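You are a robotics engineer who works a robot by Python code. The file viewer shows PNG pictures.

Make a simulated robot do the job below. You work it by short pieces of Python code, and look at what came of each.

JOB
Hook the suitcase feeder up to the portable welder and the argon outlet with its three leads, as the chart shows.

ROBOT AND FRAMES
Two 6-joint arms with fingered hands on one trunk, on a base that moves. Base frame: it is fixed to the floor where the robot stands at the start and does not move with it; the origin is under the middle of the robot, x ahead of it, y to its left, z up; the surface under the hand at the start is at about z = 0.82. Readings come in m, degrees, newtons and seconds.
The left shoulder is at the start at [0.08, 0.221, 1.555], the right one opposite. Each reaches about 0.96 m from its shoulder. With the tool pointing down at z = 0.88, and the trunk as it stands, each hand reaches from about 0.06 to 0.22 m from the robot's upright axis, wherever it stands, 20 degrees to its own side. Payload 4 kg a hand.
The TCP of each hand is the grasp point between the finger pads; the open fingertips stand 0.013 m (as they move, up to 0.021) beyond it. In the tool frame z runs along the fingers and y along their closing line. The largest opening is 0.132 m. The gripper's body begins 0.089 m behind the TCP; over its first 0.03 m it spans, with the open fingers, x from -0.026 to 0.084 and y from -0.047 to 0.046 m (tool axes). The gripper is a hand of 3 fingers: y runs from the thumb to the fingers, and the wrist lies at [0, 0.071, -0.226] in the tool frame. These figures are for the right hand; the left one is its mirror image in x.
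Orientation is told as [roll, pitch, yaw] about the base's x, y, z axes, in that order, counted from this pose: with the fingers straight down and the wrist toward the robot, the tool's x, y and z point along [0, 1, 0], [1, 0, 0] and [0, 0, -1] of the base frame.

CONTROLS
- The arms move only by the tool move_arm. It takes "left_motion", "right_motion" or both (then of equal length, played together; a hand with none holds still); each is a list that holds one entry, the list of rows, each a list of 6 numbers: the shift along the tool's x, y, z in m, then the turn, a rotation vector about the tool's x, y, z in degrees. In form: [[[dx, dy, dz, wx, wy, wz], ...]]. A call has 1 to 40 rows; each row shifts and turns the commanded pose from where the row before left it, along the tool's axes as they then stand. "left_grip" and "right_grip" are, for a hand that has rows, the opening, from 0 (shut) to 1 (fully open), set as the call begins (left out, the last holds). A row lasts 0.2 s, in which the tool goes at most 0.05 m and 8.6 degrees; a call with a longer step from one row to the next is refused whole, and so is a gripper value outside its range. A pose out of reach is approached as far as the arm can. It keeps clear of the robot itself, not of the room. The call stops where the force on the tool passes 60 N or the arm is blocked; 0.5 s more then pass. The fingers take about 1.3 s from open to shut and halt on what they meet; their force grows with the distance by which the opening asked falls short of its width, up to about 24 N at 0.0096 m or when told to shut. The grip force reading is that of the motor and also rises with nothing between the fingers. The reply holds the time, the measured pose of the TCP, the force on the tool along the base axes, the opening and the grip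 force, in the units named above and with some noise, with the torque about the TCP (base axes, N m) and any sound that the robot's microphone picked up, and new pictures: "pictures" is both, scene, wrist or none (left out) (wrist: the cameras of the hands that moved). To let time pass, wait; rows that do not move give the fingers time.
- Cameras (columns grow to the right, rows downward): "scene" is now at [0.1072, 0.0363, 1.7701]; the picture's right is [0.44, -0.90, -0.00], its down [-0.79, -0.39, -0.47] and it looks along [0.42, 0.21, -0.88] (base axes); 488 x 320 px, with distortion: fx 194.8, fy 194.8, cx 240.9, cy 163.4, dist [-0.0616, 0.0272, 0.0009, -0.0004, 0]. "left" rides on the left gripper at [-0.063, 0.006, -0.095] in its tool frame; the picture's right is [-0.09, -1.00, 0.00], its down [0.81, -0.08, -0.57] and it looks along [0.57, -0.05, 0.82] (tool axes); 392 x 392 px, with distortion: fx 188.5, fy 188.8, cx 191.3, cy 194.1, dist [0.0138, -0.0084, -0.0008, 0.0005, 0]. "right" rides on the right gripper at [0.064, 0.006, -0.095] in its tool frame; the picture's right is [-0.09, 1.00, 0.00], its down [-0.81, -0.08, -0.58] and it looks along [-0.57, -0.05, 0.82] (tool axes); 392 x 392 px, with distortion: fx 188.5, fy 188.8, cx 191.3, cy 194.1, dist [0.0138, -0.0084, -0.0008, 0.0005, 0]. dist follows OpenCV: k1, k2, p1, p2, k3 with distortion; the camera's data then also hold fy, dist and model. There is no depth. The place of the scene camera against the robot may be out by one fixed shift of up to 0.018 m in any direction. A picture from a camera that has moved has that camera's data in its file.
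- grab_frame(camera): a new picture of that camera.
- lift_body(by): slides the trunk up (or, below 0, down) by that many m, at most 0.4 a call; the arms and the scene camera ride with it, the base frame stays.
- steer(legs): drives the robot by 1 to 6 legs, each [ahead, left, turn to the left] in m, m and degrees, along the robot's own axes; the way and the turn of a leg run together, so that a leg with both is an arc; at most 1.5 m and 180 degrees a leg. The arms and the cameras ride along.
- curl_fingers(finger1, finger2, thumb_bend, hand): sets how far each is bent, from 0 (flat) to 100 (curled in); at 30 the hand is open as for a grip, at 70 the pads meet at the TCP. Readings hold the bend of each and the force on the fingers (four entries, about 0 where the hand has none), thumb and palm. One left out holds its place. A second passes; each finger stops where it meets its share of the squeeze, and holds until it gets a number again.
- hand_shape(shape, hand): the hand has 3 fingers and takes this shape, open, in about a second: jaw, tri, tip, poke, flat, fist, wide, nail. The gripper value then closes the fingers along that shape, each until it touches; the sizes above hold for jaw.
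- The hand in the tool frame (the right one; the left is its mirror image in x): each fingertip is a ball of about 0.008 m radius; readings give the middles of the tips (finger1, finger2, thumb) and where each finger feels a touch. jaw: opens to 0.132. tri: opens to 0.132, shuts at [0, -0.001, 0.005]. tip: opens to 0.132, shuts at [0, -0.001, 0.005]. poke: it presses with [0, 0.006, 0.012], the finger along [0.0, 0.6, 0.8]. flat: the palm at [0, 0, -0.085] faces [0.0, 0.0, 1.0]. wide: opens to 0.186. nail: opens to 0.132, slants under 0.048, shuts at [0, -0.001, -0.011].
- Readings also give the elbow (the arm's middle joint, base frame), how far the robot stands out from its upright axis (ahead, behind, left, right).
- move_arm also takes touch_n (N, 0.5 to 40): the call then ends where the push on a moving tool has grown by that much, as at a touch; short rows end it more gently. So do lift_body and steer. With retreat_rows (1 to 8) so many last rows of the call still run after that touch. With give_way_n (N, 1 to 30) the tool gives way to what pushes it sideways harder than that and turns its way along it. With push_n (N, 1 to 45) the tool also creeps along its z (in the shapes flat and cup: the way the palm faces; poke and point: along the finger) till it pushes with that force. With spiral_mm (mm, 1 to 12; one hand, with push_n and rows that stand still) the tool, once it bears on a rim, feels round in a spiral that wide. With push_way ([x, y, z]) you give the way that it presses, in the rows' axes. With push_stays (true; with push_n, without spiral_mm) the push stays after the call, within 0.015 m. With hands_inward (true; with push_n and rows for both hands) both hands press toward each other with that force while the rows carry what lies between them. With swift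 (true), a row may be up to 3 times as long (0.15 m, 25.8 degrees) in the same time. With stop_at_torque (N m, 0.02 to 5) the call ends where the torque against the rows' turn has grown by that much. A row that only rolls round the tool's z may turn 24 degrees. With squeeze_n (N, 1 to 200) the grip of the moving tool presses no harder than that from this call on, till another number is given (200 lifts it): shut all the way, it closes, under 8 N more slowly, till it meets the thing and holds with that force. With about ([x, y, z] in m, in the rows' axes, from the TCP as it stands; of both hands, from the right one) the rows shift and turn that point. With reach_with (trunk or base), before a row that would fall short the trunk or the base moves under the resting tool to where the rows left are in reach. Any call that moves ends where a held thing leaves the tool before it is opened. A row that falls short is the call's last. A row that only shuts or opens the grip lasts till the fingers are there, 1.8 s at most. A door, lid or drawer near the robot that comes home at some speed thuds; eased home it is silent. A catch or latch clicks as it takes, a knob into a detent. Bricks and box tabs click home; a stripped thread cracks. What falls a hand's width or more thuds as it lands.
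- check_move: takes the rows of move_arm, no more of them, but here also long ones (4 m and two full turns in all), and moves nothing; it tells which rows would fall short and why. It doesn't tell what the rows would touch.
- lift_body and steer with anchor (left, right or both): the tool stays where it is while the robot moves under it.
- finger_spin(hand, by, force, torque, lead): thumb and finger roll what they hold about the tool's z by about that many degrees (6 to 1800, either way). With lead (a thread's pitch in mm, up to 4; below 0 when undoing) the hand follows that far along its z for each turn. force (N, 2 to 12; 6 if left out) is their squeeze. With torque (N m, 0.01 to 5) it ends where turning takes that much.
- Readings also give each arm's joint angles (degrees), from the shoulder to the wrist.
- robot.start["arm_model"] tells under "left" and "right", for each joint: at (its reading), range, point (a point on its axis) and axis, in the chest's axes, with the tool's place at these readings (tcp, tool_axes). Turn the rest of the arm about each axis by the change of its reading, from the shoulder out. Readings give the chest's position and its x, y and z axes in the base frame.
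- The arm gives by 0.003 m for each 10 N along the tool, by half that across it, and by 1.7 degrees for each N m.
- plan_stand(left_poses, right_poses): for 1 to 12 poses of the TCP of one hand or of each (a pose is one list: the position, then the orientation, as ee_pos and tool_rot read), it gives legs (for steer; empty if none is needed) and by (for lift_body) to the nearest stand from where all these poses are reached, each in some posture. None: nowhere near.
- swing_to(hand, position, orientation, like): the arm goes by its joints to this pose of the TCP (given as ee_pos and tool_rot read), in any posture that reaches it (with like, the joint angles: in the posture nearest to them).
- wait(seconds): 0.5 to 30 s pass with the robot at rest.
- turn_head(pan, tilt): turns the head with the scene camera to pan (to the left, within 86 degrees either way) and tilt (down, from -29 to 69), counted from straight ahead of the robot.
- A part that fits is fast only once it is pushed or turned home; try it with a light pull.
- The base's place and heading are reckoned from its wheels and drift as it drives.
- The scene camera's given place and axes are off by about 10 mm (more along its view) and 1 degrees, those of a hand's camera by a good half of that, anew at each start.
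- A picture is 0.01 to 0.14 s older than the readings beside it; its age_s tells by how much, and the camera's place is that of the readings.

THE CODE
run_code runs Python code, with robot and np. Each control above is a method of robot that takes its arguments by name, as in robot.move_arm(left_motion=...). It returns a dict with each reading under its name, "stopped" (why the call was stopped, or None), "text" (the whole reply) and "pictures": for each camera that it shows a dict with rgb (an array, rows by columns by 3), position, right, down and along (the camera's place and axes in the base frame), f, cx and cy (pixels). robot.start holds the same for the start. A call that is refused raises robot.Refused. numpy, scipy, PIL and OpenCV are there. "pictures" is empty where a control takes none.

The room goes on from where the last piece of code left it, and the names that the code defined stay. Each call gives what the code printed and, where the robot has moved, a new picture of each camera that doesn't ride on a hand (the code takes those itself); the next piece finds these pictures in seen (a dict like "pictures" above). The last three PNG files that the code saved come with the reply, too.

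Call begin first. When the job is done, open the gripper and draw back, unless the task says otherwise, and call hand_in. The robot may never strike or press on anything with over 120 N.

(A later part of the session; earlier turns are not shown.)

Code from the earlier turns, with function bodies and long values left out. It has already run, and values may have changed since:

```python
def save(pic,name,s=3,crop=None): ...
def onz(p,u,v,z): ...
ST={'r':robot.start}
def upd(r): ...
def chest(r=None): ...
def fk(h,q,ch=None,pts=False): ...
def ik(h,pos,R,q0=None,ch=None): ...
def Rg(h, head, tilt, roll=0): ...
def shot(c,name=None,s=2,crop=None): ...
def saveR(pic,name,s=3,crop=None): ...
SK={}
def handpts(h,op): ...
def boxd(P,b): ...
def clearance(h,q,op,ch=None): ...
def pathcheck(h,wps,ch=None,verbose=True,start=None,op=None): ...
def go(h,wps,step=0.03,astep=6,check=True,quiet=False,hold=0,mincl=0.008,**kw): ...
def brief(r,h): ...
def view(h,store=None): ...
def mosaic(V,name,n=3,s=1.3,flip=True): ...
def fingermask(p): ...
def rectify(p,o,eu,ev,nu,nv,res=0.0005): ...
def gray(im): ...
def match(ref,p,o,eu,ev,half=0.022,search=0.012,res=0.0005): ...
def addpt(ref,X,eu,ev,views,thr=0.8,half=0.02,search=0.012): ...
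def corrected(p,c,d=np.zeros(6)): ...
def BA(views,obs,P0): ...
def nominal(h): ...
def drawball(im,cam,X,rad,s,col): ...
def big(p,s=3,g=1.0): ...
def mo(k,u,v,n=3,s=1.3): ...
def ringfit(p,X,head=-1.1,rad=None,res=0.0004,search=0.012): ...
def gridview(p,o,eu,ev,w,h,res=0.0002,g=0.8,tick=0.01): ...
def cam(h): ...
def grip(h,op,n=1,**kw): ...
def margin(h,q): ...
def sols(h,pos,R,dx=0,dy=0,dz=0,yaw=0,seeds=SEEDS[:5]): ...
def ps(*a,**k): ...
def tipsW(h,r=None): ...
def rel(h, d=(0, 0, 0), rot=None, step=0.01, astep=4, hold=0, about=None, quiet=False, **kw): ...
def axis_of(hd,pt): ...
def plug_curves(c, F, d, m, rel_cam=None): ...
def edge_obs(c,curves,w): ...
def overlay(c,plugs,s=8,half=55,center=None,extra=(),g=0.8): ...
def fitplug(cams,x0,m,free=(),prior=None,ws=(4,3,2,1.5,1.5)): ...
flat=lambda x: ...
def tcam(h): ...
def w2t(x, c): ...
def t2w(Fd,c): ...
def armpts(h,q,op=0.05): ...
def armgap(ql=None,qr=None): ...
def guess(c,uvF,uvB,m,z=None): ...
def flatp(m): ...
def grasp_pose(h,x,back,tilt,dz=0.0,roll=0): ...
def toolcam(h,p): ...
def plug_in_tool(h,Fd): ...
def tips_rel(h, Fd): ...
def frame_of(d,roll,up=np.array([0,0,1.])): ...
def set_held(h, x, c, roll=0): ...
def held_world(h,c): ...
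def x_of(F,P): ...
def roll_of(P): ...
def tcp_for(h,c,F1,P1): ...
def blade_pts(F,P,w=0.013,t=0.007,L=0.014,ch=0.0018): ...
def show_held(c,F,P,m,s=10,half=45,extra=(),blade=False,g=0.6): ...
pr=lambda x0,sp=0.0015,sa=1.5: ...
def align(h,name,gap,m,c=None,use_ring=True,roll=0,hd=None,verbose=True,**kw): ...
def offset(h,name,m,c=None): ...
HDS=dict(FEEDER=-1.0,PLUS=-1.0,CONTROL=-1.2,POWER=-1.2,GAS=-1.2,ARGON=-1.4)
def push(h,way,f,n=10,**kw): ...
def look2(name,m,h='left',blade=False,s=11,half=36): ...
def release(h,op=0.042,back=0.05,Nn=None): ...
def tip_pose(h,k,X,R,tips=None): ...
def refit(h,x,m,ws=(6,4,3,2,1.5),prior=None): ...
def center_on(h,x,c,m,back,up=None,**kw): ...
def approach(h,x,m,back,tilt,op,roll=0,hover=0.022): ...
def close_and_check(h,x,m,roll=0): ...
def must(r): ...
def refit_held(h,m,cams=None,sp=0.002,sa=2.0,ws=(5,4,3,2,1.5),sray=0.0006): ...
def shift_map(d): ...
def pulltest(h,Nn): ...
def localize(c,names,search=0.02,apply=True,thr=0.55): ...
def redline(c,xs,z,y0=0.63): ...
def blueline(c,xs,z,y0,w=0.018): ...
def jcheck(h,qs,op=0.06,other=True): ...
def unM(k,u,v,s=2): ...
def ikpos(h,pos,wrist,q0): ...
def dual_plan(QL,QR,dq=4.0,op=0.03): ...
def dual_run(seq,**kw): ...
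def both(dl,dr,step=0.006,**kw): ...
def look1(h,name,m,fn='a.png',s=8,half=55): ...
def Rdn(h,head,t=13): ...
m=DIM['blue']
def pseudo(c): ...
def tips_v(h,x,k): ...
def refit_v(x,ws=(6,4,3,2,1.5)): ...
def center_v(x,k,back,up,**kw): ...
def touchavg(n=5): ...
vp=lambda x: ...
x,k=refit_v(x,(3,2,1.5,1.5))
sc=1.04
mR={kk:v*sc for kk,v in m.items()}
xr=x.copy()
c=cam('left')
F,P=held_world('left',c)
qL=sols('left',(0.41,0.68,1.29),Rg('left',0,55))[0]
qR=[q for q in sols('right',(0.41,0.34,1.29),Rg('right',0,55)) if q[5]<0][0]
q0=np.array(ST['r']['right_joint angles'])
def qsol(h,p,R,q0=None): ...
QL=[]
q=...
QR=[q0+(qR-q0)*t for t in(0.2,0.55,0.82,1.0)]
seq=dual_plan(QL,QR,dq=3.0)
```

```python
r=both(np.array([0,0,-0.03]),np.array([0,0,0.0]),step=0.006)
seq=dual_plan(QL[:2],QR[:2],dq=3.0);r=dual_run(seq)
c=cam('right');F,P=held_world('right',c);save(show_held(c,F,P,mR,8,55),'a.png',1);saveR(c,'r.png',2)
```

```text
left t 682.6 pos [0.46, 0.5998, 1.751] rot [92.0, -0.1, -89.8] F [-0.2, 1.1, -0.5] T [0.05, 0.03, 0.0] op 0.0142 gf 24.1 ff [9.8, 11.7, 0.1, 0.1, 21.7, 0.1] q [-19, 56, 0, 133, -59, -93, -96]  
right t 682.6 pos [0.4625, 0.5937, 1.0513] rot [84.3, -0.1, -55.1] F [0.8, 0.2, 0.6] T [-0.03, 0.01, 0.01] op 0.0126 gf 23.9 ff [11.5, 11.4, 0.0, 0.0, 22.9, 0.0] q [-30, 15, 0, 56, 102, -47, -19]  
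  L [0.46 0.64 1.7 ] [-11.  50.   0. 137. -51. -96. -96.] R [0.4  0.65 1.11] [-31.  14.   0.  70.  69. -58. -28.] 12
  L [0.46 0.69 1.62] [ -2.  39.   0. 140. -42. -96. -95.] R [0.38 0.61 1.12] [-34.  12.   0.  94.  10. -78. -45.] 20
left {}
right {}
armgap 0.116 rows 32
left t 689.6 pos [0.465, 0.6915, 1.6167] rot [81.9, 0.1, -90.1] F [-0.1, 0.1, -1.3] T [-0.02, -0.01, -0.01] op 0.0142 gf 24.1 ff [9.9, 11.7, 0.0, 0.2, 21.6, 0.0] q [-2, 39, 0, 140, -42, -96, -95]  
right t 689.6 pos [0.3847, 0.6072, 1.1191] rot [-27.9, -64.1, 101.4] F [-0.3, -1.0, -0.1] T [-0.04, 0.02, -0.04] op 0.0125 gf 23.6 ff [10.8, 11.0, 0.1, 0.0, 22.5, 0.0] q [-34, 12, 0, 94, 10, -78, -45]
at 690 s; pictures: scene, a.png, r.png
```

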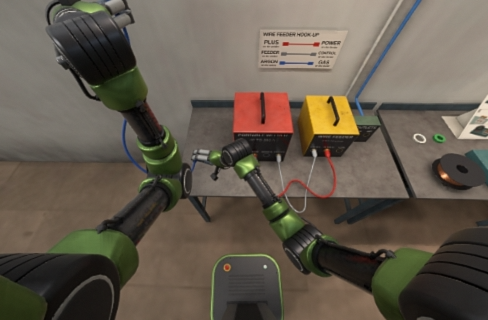

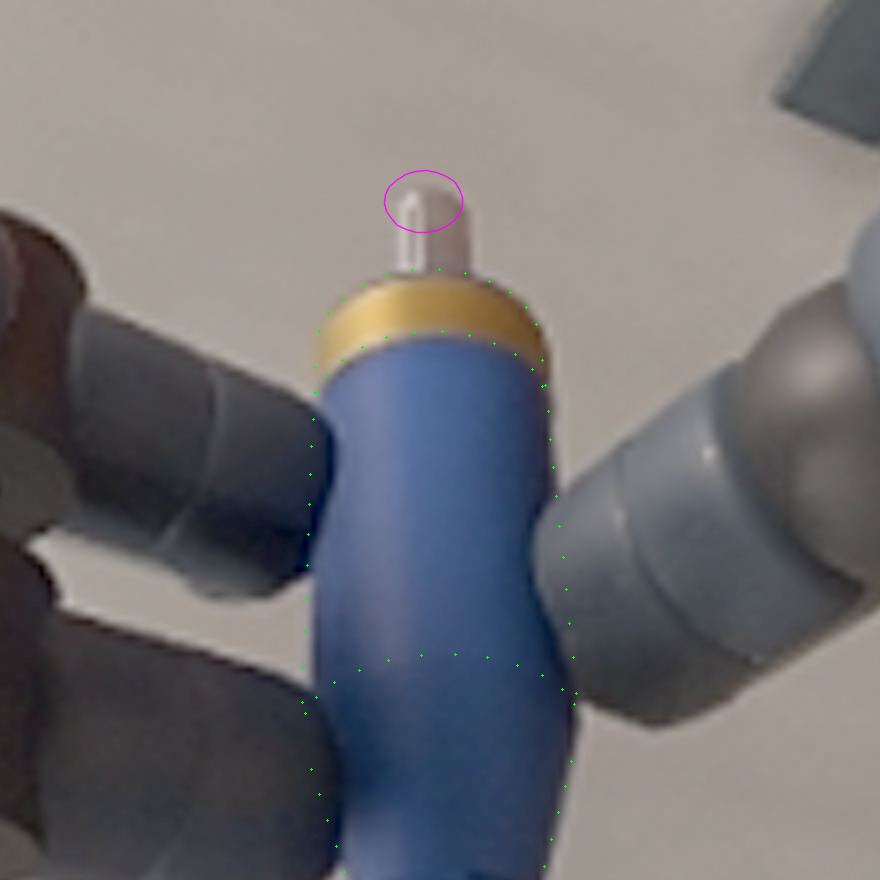

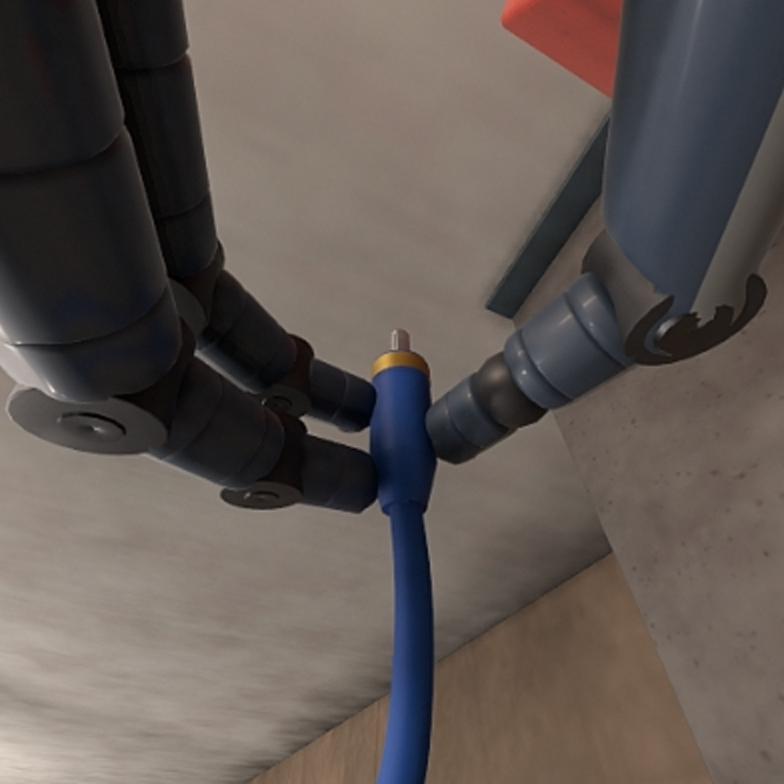

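```python
seq=dual_plan(QL[2:],QR[2:],dq=3.0);r=dual_run(seq)
c=cam('right');F,P=held_world('right',c);a=show_held(c,F,P,mR,8,55)
c2=cam('left');F,P=held_world('left',c2);b=show_held(c2,F,P,m,8,55)
save(np.hstack([b,a]),'a.png',0.8);touchavg(3)
s=shot('scene','s.png',4,(100,40,360,260))
```

```text
L [0.44 0.7  1.52] [  0.  24.   0. 145. -40. -93. -93.] R [0.43 0.46 1.19] [-36.  10.   0. 112. -36. -93. -58.] 16
  L [0.42 0.68 1.29] [ -4.   0.   0. 135. -43. -85. -82.] R [0.41 0.34 1.29] [ -37.    9.    0.  124.  -66. -103.  -67.] 12
left {}
right {}
armgap 0.099 rows 28
left t 696.4 pos [0.4217, 0.6809, 1.2866] rot [54.9, -0.4, -90.0] F [-0.5, -0.4, -0.2] T [-0.04, 0.01, -0.03] op 0.0142 gf 23.6 ff [10.0, 11.6, 0.1, 0.1, 21.5, 0.1] q [-4, 0, 0, 135, -43, -85, -82]  
right t 696.4 pos [0.4136, 0.3423, 1.2881] rot [-55.0, 0.1, 89.9] F [-1.2, 0.0, -0.6] T [0.02, 0.0, 0.0] op 0.0125 gf 24.1 ff [10.9, 11.1, 0.0, 0.1, 22.0, 0.0] q [-37, 9, 0, 124, -66, -103, -66]  
left touch-tip mm [[1.3, -5.1, 1.3], [-2.1, -4.7, -0.2], [-0.7, 6.5, 1.5]] sd 0.24 tips [[-11.6, 14.3, 3.8], [12.6, 13.0, 5.0], [0.4, -15.5, 2.9]]
right touch-tip mm [[-1.8, -5.4, 0.8], [1.1, -5.4, 1.2], [0.6, 6.0, 1.2]] sd 0.26 tips [[12.1, 14.0, 5.1], [-12.0, 13.2, 4.6], [-0.2, -15.1, 3.6]]
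at 699 s; pictures: scene, a.png, s.png
```

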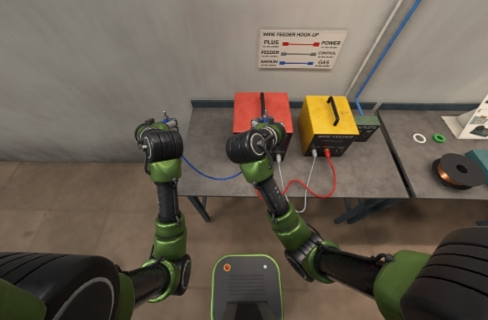

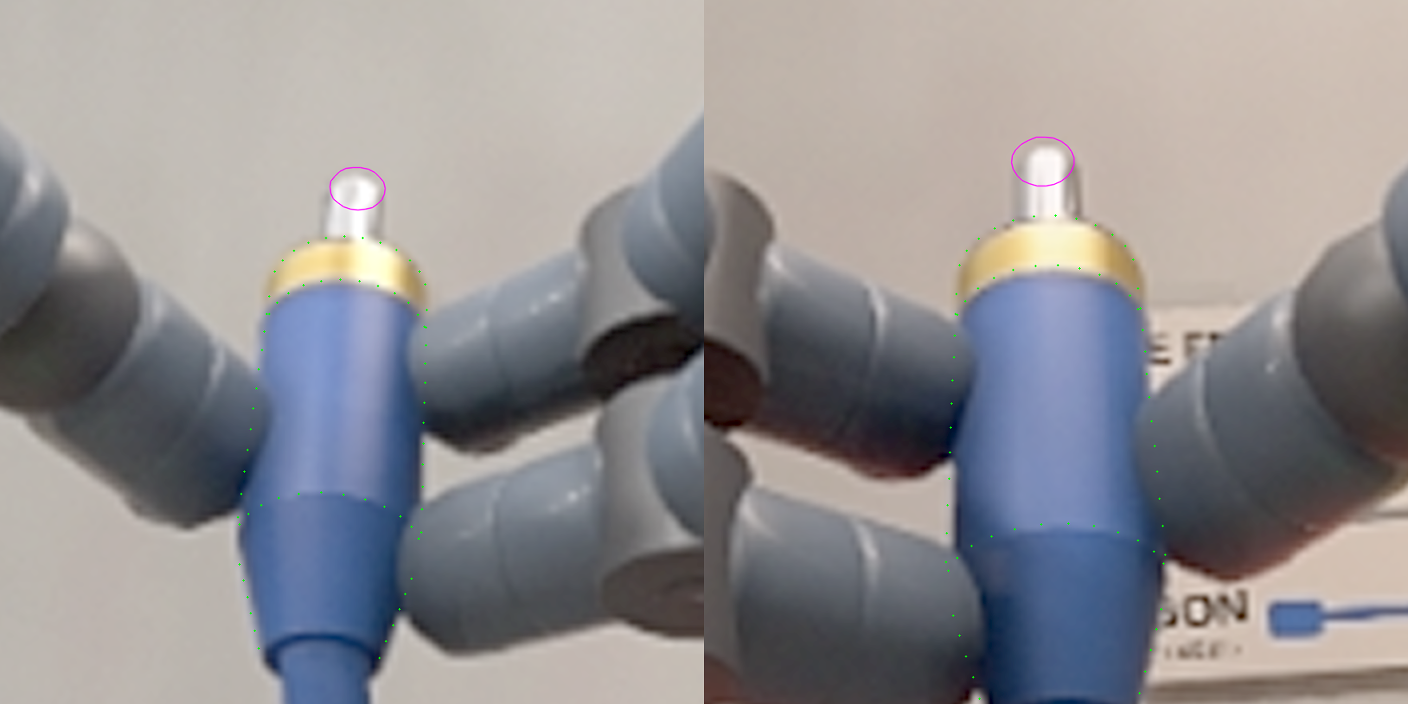

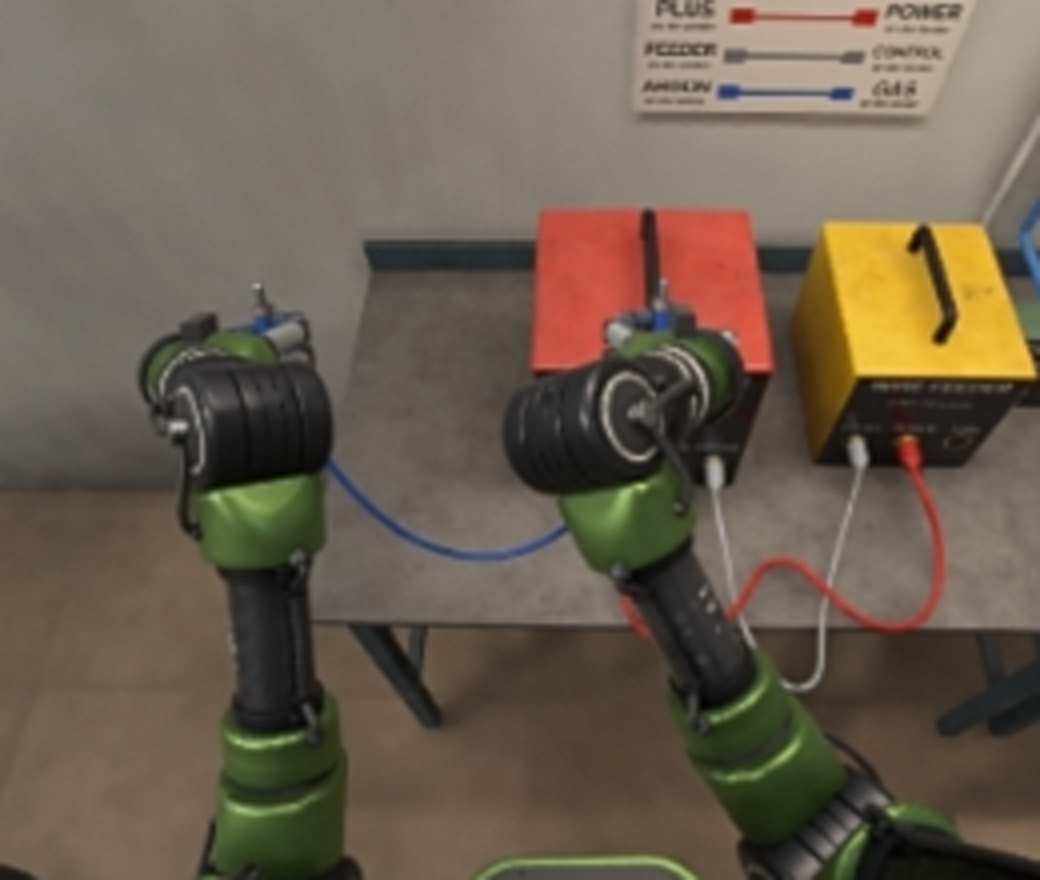

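```python
b0=np.array(ST['r']['robot x, y, heading'][:2]);c0,Rc=chest();print(b0,c0)
for base in((0.04,-0.10),(0.06,-0.15),(0.02,-0.15),(0.04,-0.2)):
    dx,dy=np.array(base)-b0;ch=(c0+[dx,dy,0],Rc);print('base',base)
    for h,p,t,rl in(('right',(0.642,-0.234,0.9),7,0),('right',(0.642,-0.234,0.9),7,10),('right',(0.58,-0.25,0.95),7,10),('left',(0.532,-0.117,0.9),4,0),('left',(0.47,-0.117,0.93),4,0),('left',(0.44,0.08,1.0),20,0)):
        S=[q for q in sols(h,p,Rg(h,-1.5,t,rl),dx,dy,0) if q[5]<0]
        print('  ',h,p,rl,[q.round().tolist() for q in S],[{k_:round(float(v),3) for k_,v in clearance(h,q,0.015,ch).items() if v<0.05} for q in S[:1]])
```

```text
[-0.151   0.4073] [-0.1474  0.4102  1.5758]
base (0.04, -0.1)
   right (0.642, -0.234, 0.9) 0 [[-18.0, 27.0, 0.0, 45.0, -40.0, -84.0, -60.0]] [{'feeder': -0.0, 'outlet': -0.004}]
   right (0.642, -0.234, 0.9) 10 [[-13.0, 24.0, 0.0, 53.0, -31.0, -81.0, -66.0]] [{'feeder': 0.027, 'outlet': -0.004}]
   right (0.58, -0.25, 0.95) 10 [[-13.0, 10.0, 0.0, 81.0, -31.0, -93.0, -74.0]] [{'feeder': 0.048}]
   left (0.532, -0.117, 0.9) 0 [[-38.0, 23.0, 0.0, 53.0, -34.0, -98.0, -50.0]] [{'feeder': -0.011}]
   left (0.47, -0.117, 0.93) 0 [[-43.0, 12.0, 0.0, 74.0, -33.0, -109.0, -52.0]] [{}]
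   left (0.44, 0.08, 1.0) 0 [[-25.0, -18.0, 0.0, 115.0, -44.0, -96.0, -65.0]] [{}]
base (0.06, -0.15)
   right (0.642, -0.234, 0.9) 0 [[-24.0, 27.0, 0.0, 46.0, -39.0, -88.0, -56.0]] [{'feeder': -0.0, 'outlet': -0.004}]
   right (0.642, -0.234, 0.9) 10 [[-19.0, 23.0, 0.0, 55.0, -30.0, -84.0, -61.0]] [{'feeder': 0.027, 'outlet': -0.004}]
   right (0.58, -0.25, 0.95) 10 [[-20.0, 9.0, 0.0, 82.0, -30.0, -97.0, -68.0]] [{'feeder': 0.048}]
   left (0.532, -0.117, 0.9) 0 [[-35.0, 14.0, 0.0, 67.0, -35.0, -100.0, -55.0]] [{'feeder': -0.011}]
   left (0.47, -0.117, 0.93) 0 [[-40.0, 4.0, 0.0, 84.0, -35.0, -109.0, -56.0]] [{}]
   left (0.44, 0.08, 1.0) 0 [[-15.0, -23.0, 0.0, 119.0, -43.0, -88.0, -70.0]] [{}]
base (0.02, -0.15)
   right (0.642, -0.234, 0.9) 0 [[-22.0, 40.0, 0.0, 23.0, -40.0, -79.0, -50.0]] [{'feeder': -0.0, 'outlet': -0.004}]
   right (0.642, -0.234, 0.9) 10 [[-18.0, 32.0, 0.0, 39.0, -31.0, -78.0, -59.0]] [{'feeder': 0.027, 'outlet': -0.004}]
   right (0.58, -0.25, 0.95) 10 [[-19.0, 16.0, 0.0, 74.0, -30.0, -94.0, -68.0]] [{'feeder': 0.048}]
   left (0.532, -0.117, 0.9) 0 [[-32.0, 20.0, 0.0, 57.0, -36.0, -96.0, -56.0]] [{'feeder': -0.011}]
   left (0.47, -0.117, 0.93) 0 [[-36.0, 9.0, 0.0, 77.0, -35.0, -106.0, -58.0]] [{}]
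   left (0.44, 0.08, 1.0) 0 [[-13.0, -17.0, 0.0, 115.0, -43.0, -88.0, -73.0]] [{}]
base (0.04, -0.2)
   right (0.642, -0.234, 0.9) 0 [[-27.0, 42.0, 0.0, 18.0, -38.0, -80.0, -45.0]] [{'feeder': -0.0, 'outlet': -0.004}]
   right (0.642, -0.234, 0.9) 10 [[-24.0, 32.0, 0.0, 40.0, -30.0, -81.0, -55.0]] [{'feeder': 0.027, 'outlet': -0.004}]
   right (0.58, -0.25, 0.95) 10 [[-25.0, 16.0, 0.0, 74.0, -30.0, -97.0, -62.0]] [{'feeder': 0.048}]
   left (0.532, -0.117, 0.9) 0 [[-28.0, 12.0, 0.0, 69.0, -37.0, -97.0, -61.0]] [{'feeder': -0.011}]
   left (0.47, -0.117, 0.93) 0 [[-32.0, 2.0, 0.0, 86.0, -37.0, -105.0, -62.0]] [{}]
   left (0.44, 0.08, 1.0) 0 [[-2.0, -22.0, 0.0, 118.0, -41.0, -80.0, -80.0]] [{}]
at 699 s; pictures: none, as the robot has not moved
```

```python
r=upd(robot.steer(legs=[[0,-0.555,0]]));print(r['robot x, y, heading'],r['stopped']);brief(r,'left');brief(r,'right')
ql=qsol('left',(0.365,0.06,1.22),Rg('left',0,45));qr=qsol('right',(0.375,-0.28,1.22),Rg('right',0,45))
seq=dual_plan([ql],[qr],dq=2.0);r=dual_run(seq)
s=shot('scene','s.png',4,(100,40,360,260))
```

```text
[-0.1587, -0.1581, -0.8] None
left t 702.5 pos [0.4191, 0.1116, 1.287] rot [54.9, -0.3, -90.6] F [-0.8, 0.0, -1.0] T [-0.01, -0.04, -0.04] op 0.0142 gf 24.3 ff [9.9, 11.4, 0.0, 0.0, 21.3, 0.0] q [-4, 0, 0, 135, -43, -85, -82]  
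right t 702.5 pos [0.4072, -0.2275, 1.2876] rot [-55.0, 0.2, 89.3] F [0.2, 1.1, 0.2] T [-0.02, 0.0, -0.01] op 0.0125 gf 24.1 ff [10.8, 11.0, 0.0, 0.0, 22.0, 0.0] q [-37, 9, 0, 124, -66, -102, -66]  
  L [0.36 0.06 1.22] [-14.  -6.   0. 134. -50. -93. -77.] R [ 0.37 -0.28  1.22] [ -30.    1.    0.  126.  -57. -102.  -70.] 6
left {}
right {}
armgap 0.097 rows 6
left t 704.4 pos [0.3689, 0.0563, 1.22] rot [44.6, 0.2, -89.8] F [-0.6, 0.9, -0.9] T [-0.01, 0.02, 0.01] op 0.0142 gf 24.1 ff [9.9, 11.5, 0.0, 0.1, 21.2, 0.1] q [-15, -6, 0, 134, -50, -94, -77]  
right t 704.4 pos [0.3779, -0.2832, 1.2184] rot [-44.8, 0.1, 89.8] F [0.1, -0.1, -1.1] T [0.01, 0.0, -0.02] op 0.0125 gf 24.2 ff [10.9, 11.1, 0.1, 0.1, 21.9, 0.0] q [-30, 1, 0, 126, -58, -102, -70]
at 705 s; pictures: scene, s.png
```

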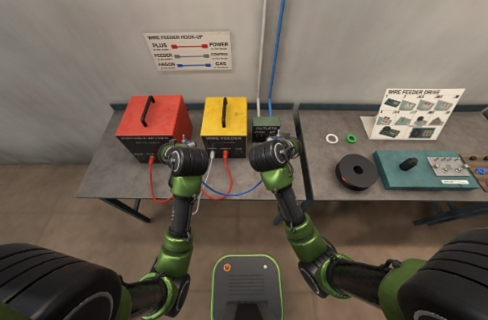

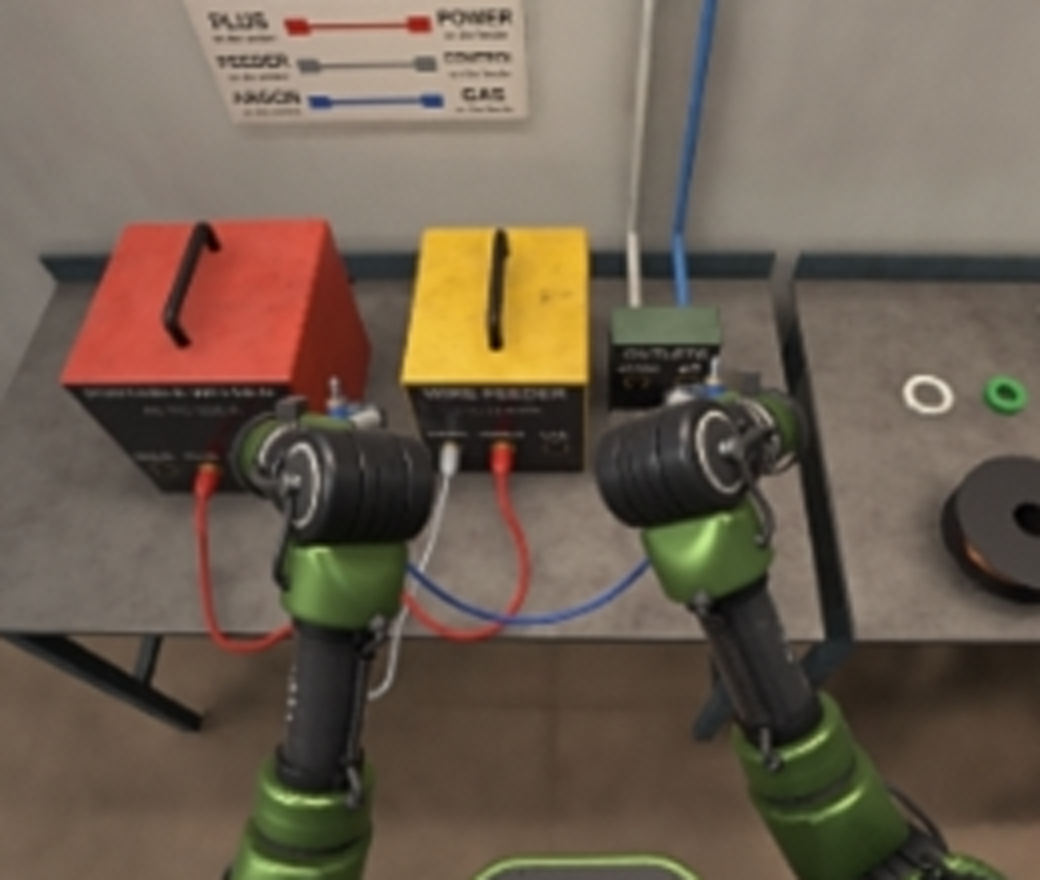

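```python
print('foot',onz(s,275,224,0.0))
r=upd(robot.steer(legs=[[0.195,0.008,0.8]]));print(r['robot x, y, heading'],r['stopped']);brief(r,'left');brief(r,'right')
ql=qsol('left',(0.48,0.05,1.12),Rg('left',0,35));qr=qsol('right',(0.54,-0.275,0.99),Rg('right',-1.5,14,6))
seq=dual_plan([ql],[qr],dq=1.5)
```

```text
foot [ 0.354 -0.473  0.   ]
[0.0461, -0.1523, 0.2] None
left t 707.1 pos [0.5626, 0.0718, 1.2199] rot [44.8, 0.1, -88.9] F [0.2, -0.2, -0.9] T [0.0, -0.01, 0.0] op 0.0142 gf 24.0 ff [10.0, 11.4, 0.1, 0.1, 21.1, 0.0] q [-15, -6, 0, 134, -50, -94, -77]  
right t 707.1 pos [0.5761, -0.2687, 1.2185] rot [-44.7, 0.1, 90.7] F [0.8, 0.1, 0.7] T [0.0, -0.02, -0.03] op 0.0125 gf 24.5 ff [10.8, 11.2, 0.0, 0.0, 21.9, 0.2] q [-30, 1, 0, 126, -58, -102, -70]  
  L [0.48 0.05 1.12] [-22. -18.   0. 131. -50. -95. -68.] R [ 0.54 -0.28  0.99] [-21.   2.   0.  96. -37. -99. -67.] 21
left {'feeder': 0.095}
right {'feeder': 0.071, 'outlet': 0.087}
armgap 0.096 rows 21
at 708 s; pictures: scene
```

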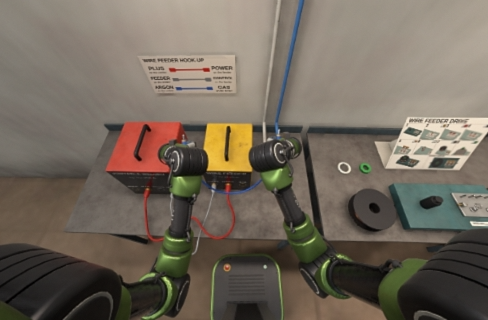

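```python
r=dual_run(seq)
c=cam('right');saveR(c,'r.png',2.5)
localize(c,['ARGON','AIR','GAS'],search=0.03,apply=False,thr=0.3)
s=shot('scene','s.png',4,(110,80,340,260))
```

```text
left t 713.9 pos [0.4842, 0.0512, 1.1182] rot [34.7, 0.0, -90.2] F [0.6, 0.1, -1.2] T [0.0, -0.06, -0.01] op 0.0142 gf 24.1 ff [9.8, 11.4, 0.0, 0.0, 21.1, 0.1] q [-21, -18, 0, 131, -49, -95, -68]  
right t 713.9 pos [0.5419, -0.2757, 0.9861] rot [-13.6, -6.0, 88.5] F [-0.4, 0.0, 0.5] T [0.03, -0.03, 0.0] op 0.0126 gf 24.2 ff [10.9, 11.7, 0.0, 0.0, 23.0, 0.1] q [-21, 2, 0, 96, -37, -100, -67]  
GAS 0.49 [ -8.6 -17.4   0. ]
at 714 s; pictures: scene, r.png, s.png
```

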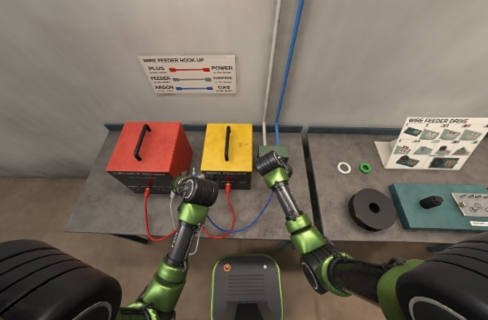

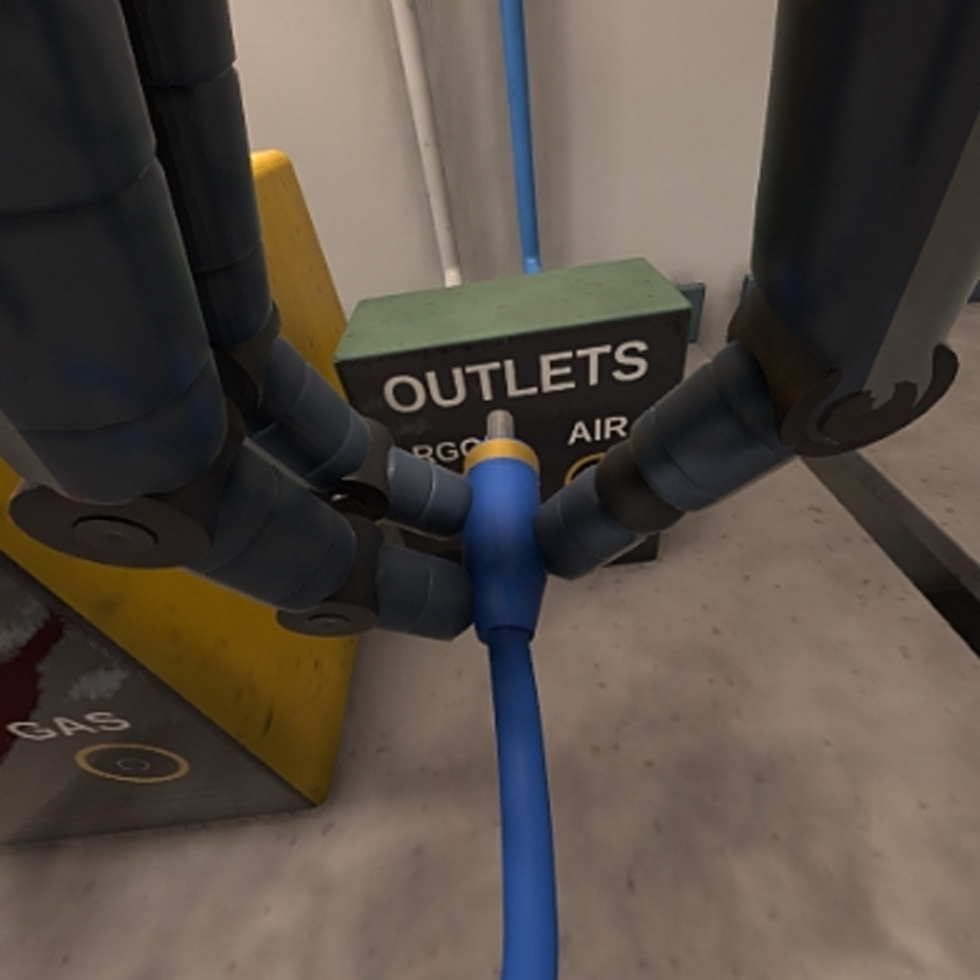

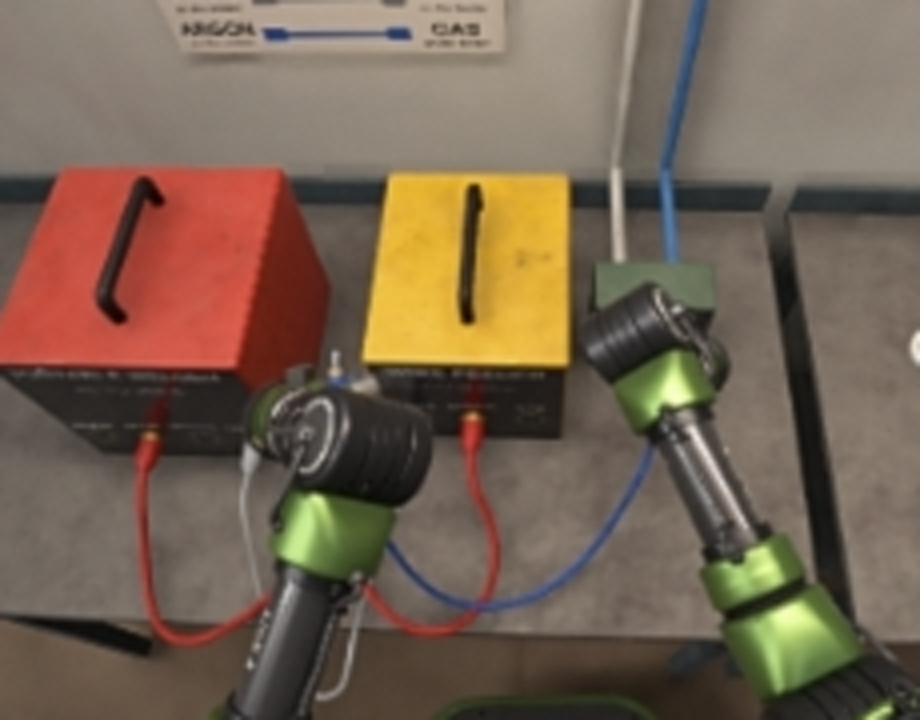

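```python
shift_map([-0.0086,-0.0174,0]);print(SK['ARGON'],SK['GAS'])
r=go('right',((0.555,-0.262,0.90),Rg('right',-1.5,8,10)),step=0.008,astep=2,mincl=0.015,hold=2)
c=cam('right');saveR(c,'r.png',2.5)
localize(c,['ARGON','AIR','GAS'],search=0.02,apply=False,thr=0.3)
c=refit_held('right',mR);F,P=held_world('right',c);print(x_of(F,P),roll_of(P))
save(show_held(c,F,P,mR,8,55,extra=[SK['ARGON']]),'a.png',1)
```

```text
[ 0.6566 -0.2517  0.8955] [ 0.5465 -0.1348  0.8952]
right t 717.3 pos [0.5561, -0.2623, 0.9005] rot [-8.2, -9.9, 88.3] F [-0.1, -0.6, -1.3] T [0.0, 0.01, -0.01] op 0.0126 gf 24.3 ff [10.9, 11.7, 0.0, 0.0, 22.9, 0.0] q [-19, 8, 0, 76, -31, -89, -63]  
ARGON 0.9 [ 2.1 -1.7  0. ]
AIR 0.89 [ 0.4 -3.7  0. ]
held change mm [-0.1 -0.6 -0.2] deg [-0.5  0.5] 0.086
[ 0.5794 -0.2626  0.8972 -6.3309  2.0291] 10.247577934500429
at 718 s; pictures: scene, r.png, a.png
```

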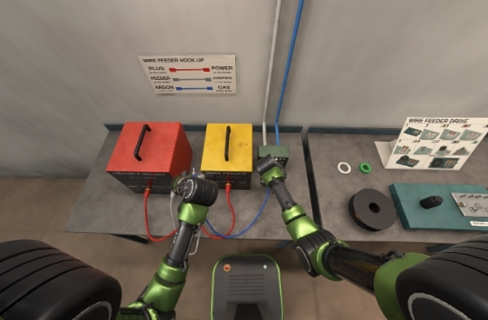

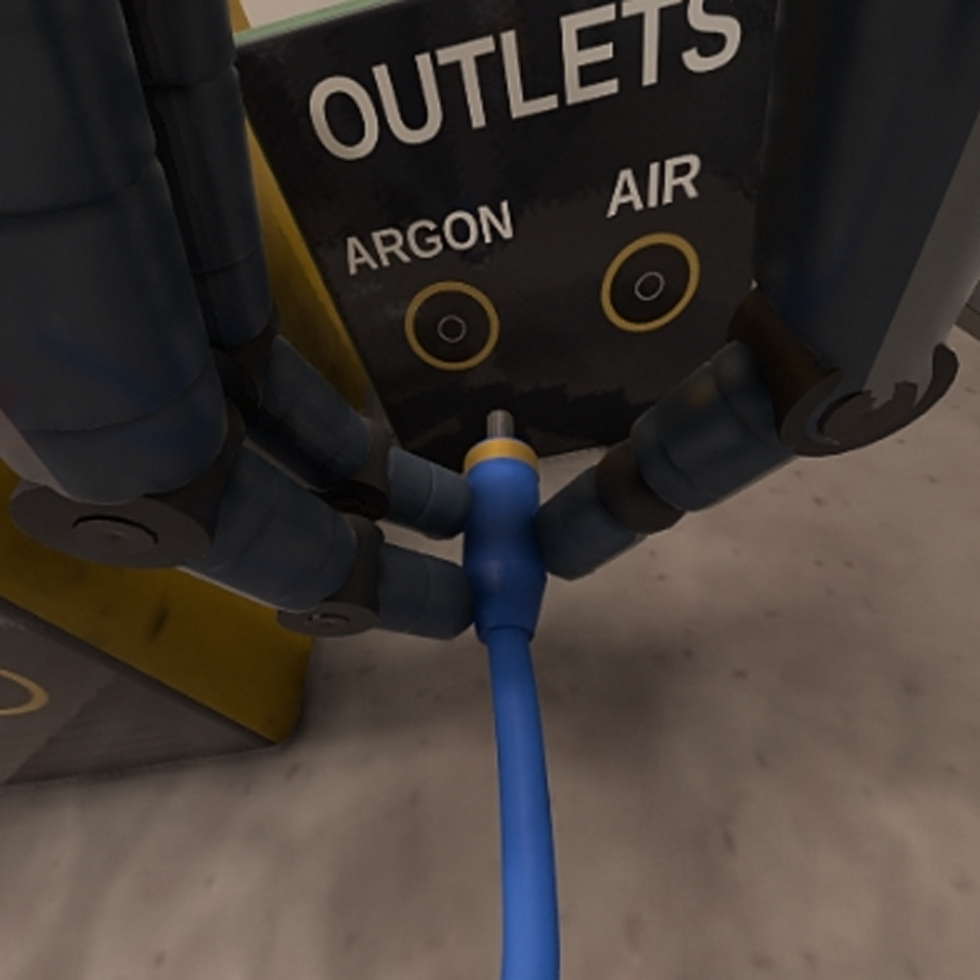

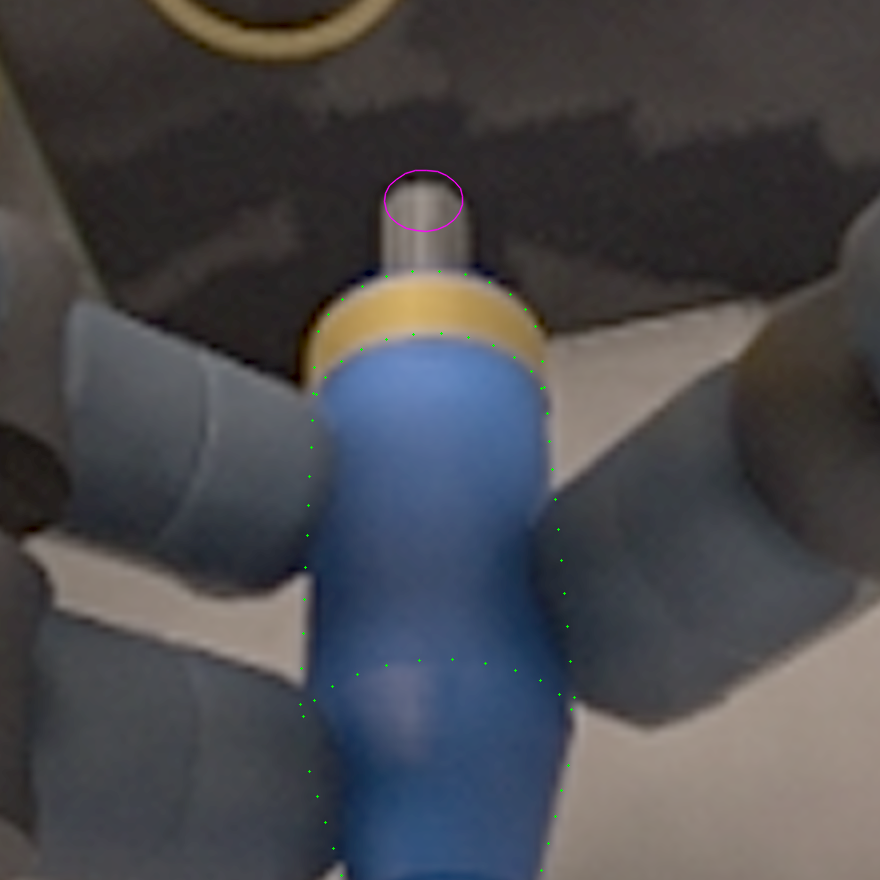

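```python
shift_map([0.0021,-0.0017,0]);HDS['ARGON']=-2.3;HDS['GAS']=-2.1
N=axis_of(HDS['ARGON'],0)
p1,R1=tcp_for('right',c,SK['ARGON']+0.0*N,frame_of(N,11))
pathcheck('right',[(p1,R1)])
r=align('right','ARGON',0.025,mR,roll=11)
c,f=offset('right','ARGON',mR)
r=align('right','ARGON',0.010,mR,c=c,roll=11)
c,f=offset('right','ARGON',mR);F,P=held_world('right',c)
save(show_held(c,F,P,mR,8,55,extra=[SK['ARGON']]),'a.png',1)
s=shot('scene','s.png',6,(200,110,330,220))
```

```text
wp [ 0.6358 -0.2548  0.8998] [-16.  24.   0.  53. -30. -81. -67.] err 0.0000 margin 28.2 {'feeder': 0.033, 'outlet': -0.008}
ring 0.87 [ 0.6587 -0.2534  0.8954] plug [ 0.5793 -0.2626  0.8971 -6.3309  2.0291] roll 10.2
right t 720.8 pos [0.5915, -0.253, 0.8998] rot [-6.5, -11.0, 92.0] F [-0.1, 0.3, -0.5] T [-0.02, -0.01, -0.01] op 0.0126 gf 24.0 ff [11.0, 11.6, 0.0, 0.0, 22.8, 0.0] q [-18, 15, 0, 67, -30, -86, -68]  
ring score 0.82 tip - ring (along,left,up) mm [-25.5   0.6   0.6] tip - map [-25.5   0.3  -0.1] axis [-2.3  0.2] roll 11.1
ring 0.82 [ 0.6587 -0.2537  0.8948] plug [ 0.6145 -0.2514  0.8953 -2.2579  0.2059] roll 11.1
right t 722.4 pos [0.6081, -0.2537, 0.8987] rot [-6.0, -10.9, 91.9] F [0.3, 0.3, -1.0] T [-0.01, 0.01, 0.01] op 0.0126 gf 24.2 ff [11.0, 11.5, 0.0, 0.0, 22.8, 0.0] q [-17, 18, 0, 63, -29, -84, -68]  
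ring score 0.69 tip - ring (along,left,up) mm [-11.3  -0.3  -1.5] tip - map [-11.3  -0.6  -2.1] axis [-2.3 -0.4] roll 10.9
at 723 s; pictures: scene, a.png, s.png
```

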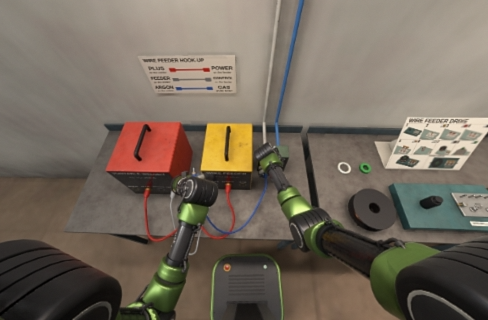

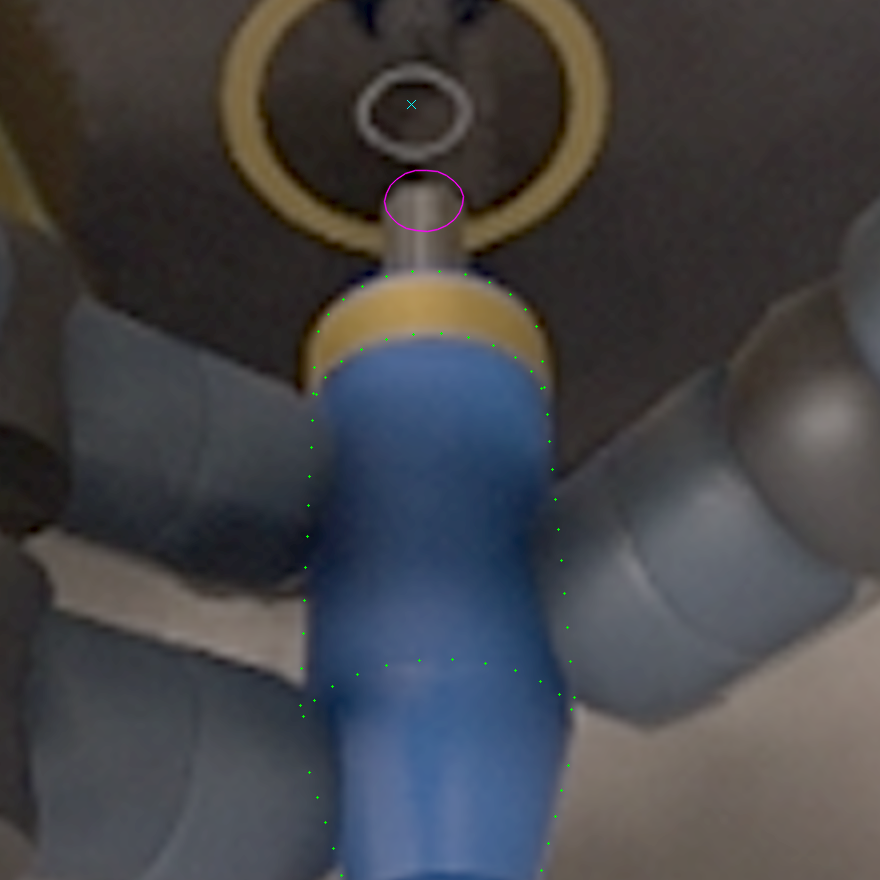

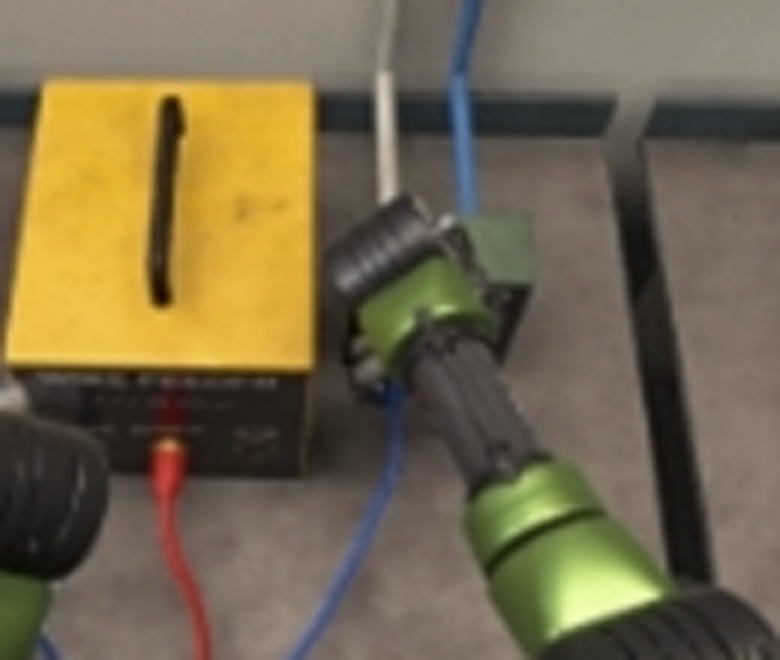

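```python
r=rel('right',np.array([0,0.0003,0.0018])+0.003*N,step=0.001,quiet=True,hold=2)
c,f=offset('right','ARGON',mR)
r=rel('right',0.022*N,step=0.001,touch_n=3)
a=look1('right','ARGON',mR)
```

```text
ring score 0.52 tip - ring (along,left,up) mm [-7.3 -0.6  0.8] tip - map [-7.3 -3.  -0.6] axis [-2.3 -0.4] roll 11.1
right t 728.0 pos [0.6202, -0.2533, 0.9016] rot [-6.0, -10.9, 91.9] F [-0.8, 0.2, -0.7] T [-0.01, -0.06, -0.02] op 0.0126 gf 23.8 ff [11.0, 11.8, 0.0, 0.0, 22.9, 0.0] q [-17, 20, 0, 59, -30, -83, -68] STOP stopped in row 14 (right hand): the force on the tool changed by as much as was asked; the commanded pose now lies on the row's line, as far along as the tool got
   >> stopped in row 14 (right hand): the force on the tool changed by as much as was asked; the commanded pose now lies on the row's line, as far along as the tool got
tip - map [ 3.9  0.6 -0.2] axis [-2.4 -0.5]
at 729 s; pictures: scene, a.png
```

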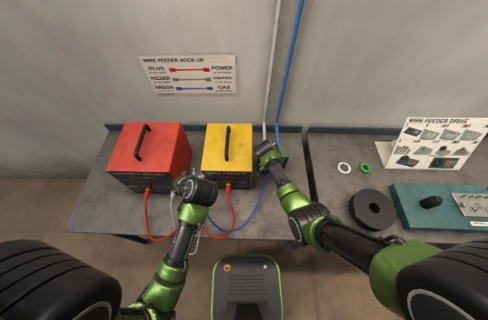

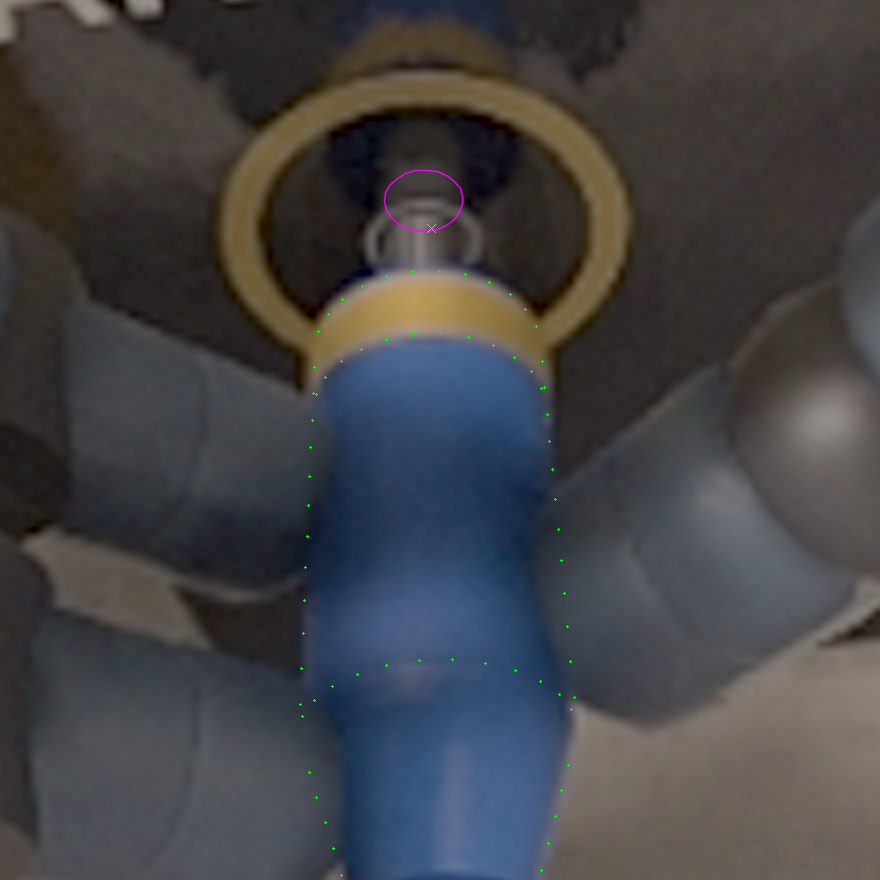

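```python
r=push('right',N,14,12,give_way_n=2)
a=look1('right','ARGON',mR)
```

```text
right t 731.1 pos [0.6276, -0.2549, 0.9002] rot [-5.4, -10.9, 91.8] F [-14.1, 0.7, 2.1] T [0.01, 0.04, 0.02] op 0.0133 gf 24.3 ff [13.1, 13.0, 0.1, 0.1, 24.4, 0.1] q [-16, 22, 0, 55, -30, -82, -68]  
moved [ 7.5 -1.7 -1.4]
tip - map [11.9 -0.6  0.5] axis [-2.2 -1. ]
at 732 s; pictures: scene, a.png
```

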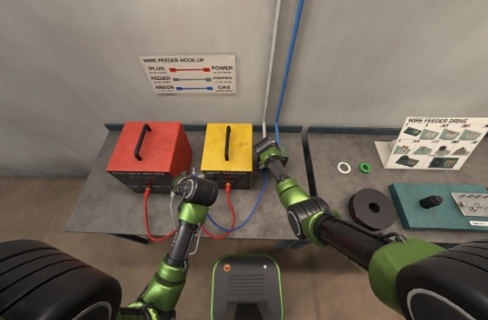

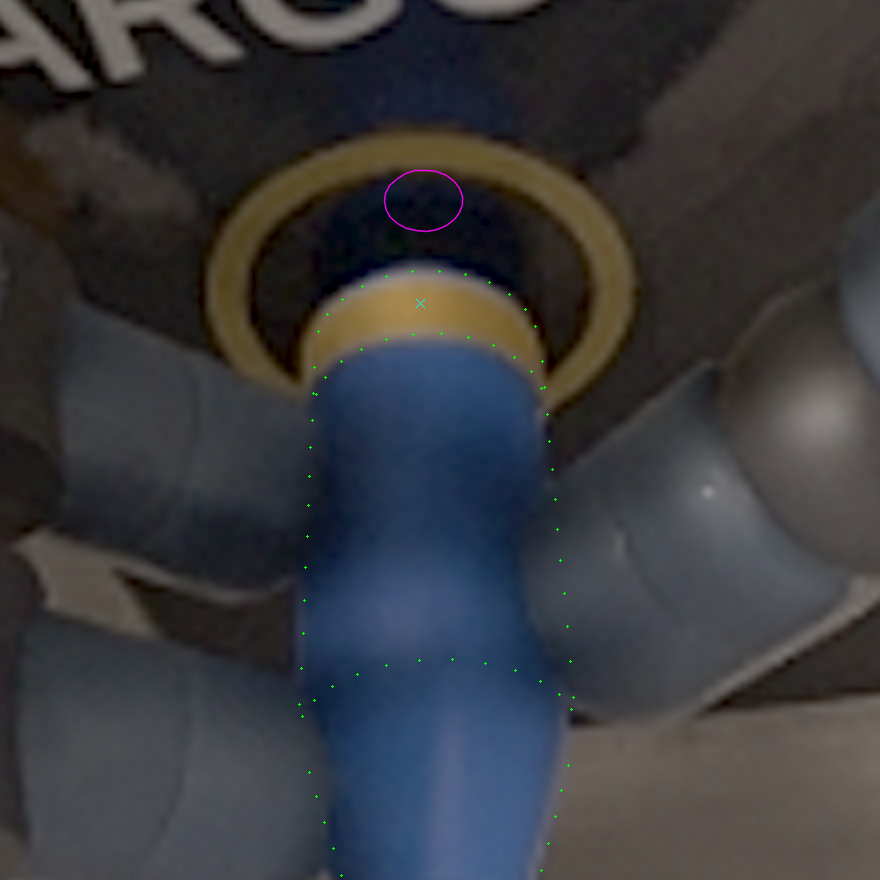

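```python
r=push('right',N,20,12,give_way_n=2)
a=look1('right','ARGON',mR)
```

```text
right t 734.2 pos [0.6335, -0.2564, 0.901] rot [-4.9, -10.8, 91.9] F [-20.2, 0.7, 1.3] T [-0.01, 0.04, 0.0] op 0.0134 gf 24.3 ff [14.1, 12.9, 0.0, 0.0, 23.9, 0.0] q [-16, 24, 0, 53, -30, -82, -68]  
   >> heard: snap
moved [ 5.9 -1.5  0.8]
tip - map [17.3 -0.  -0.1] axis [-2.  -1.2]
at 735 s; pictures: scene, a.png
```

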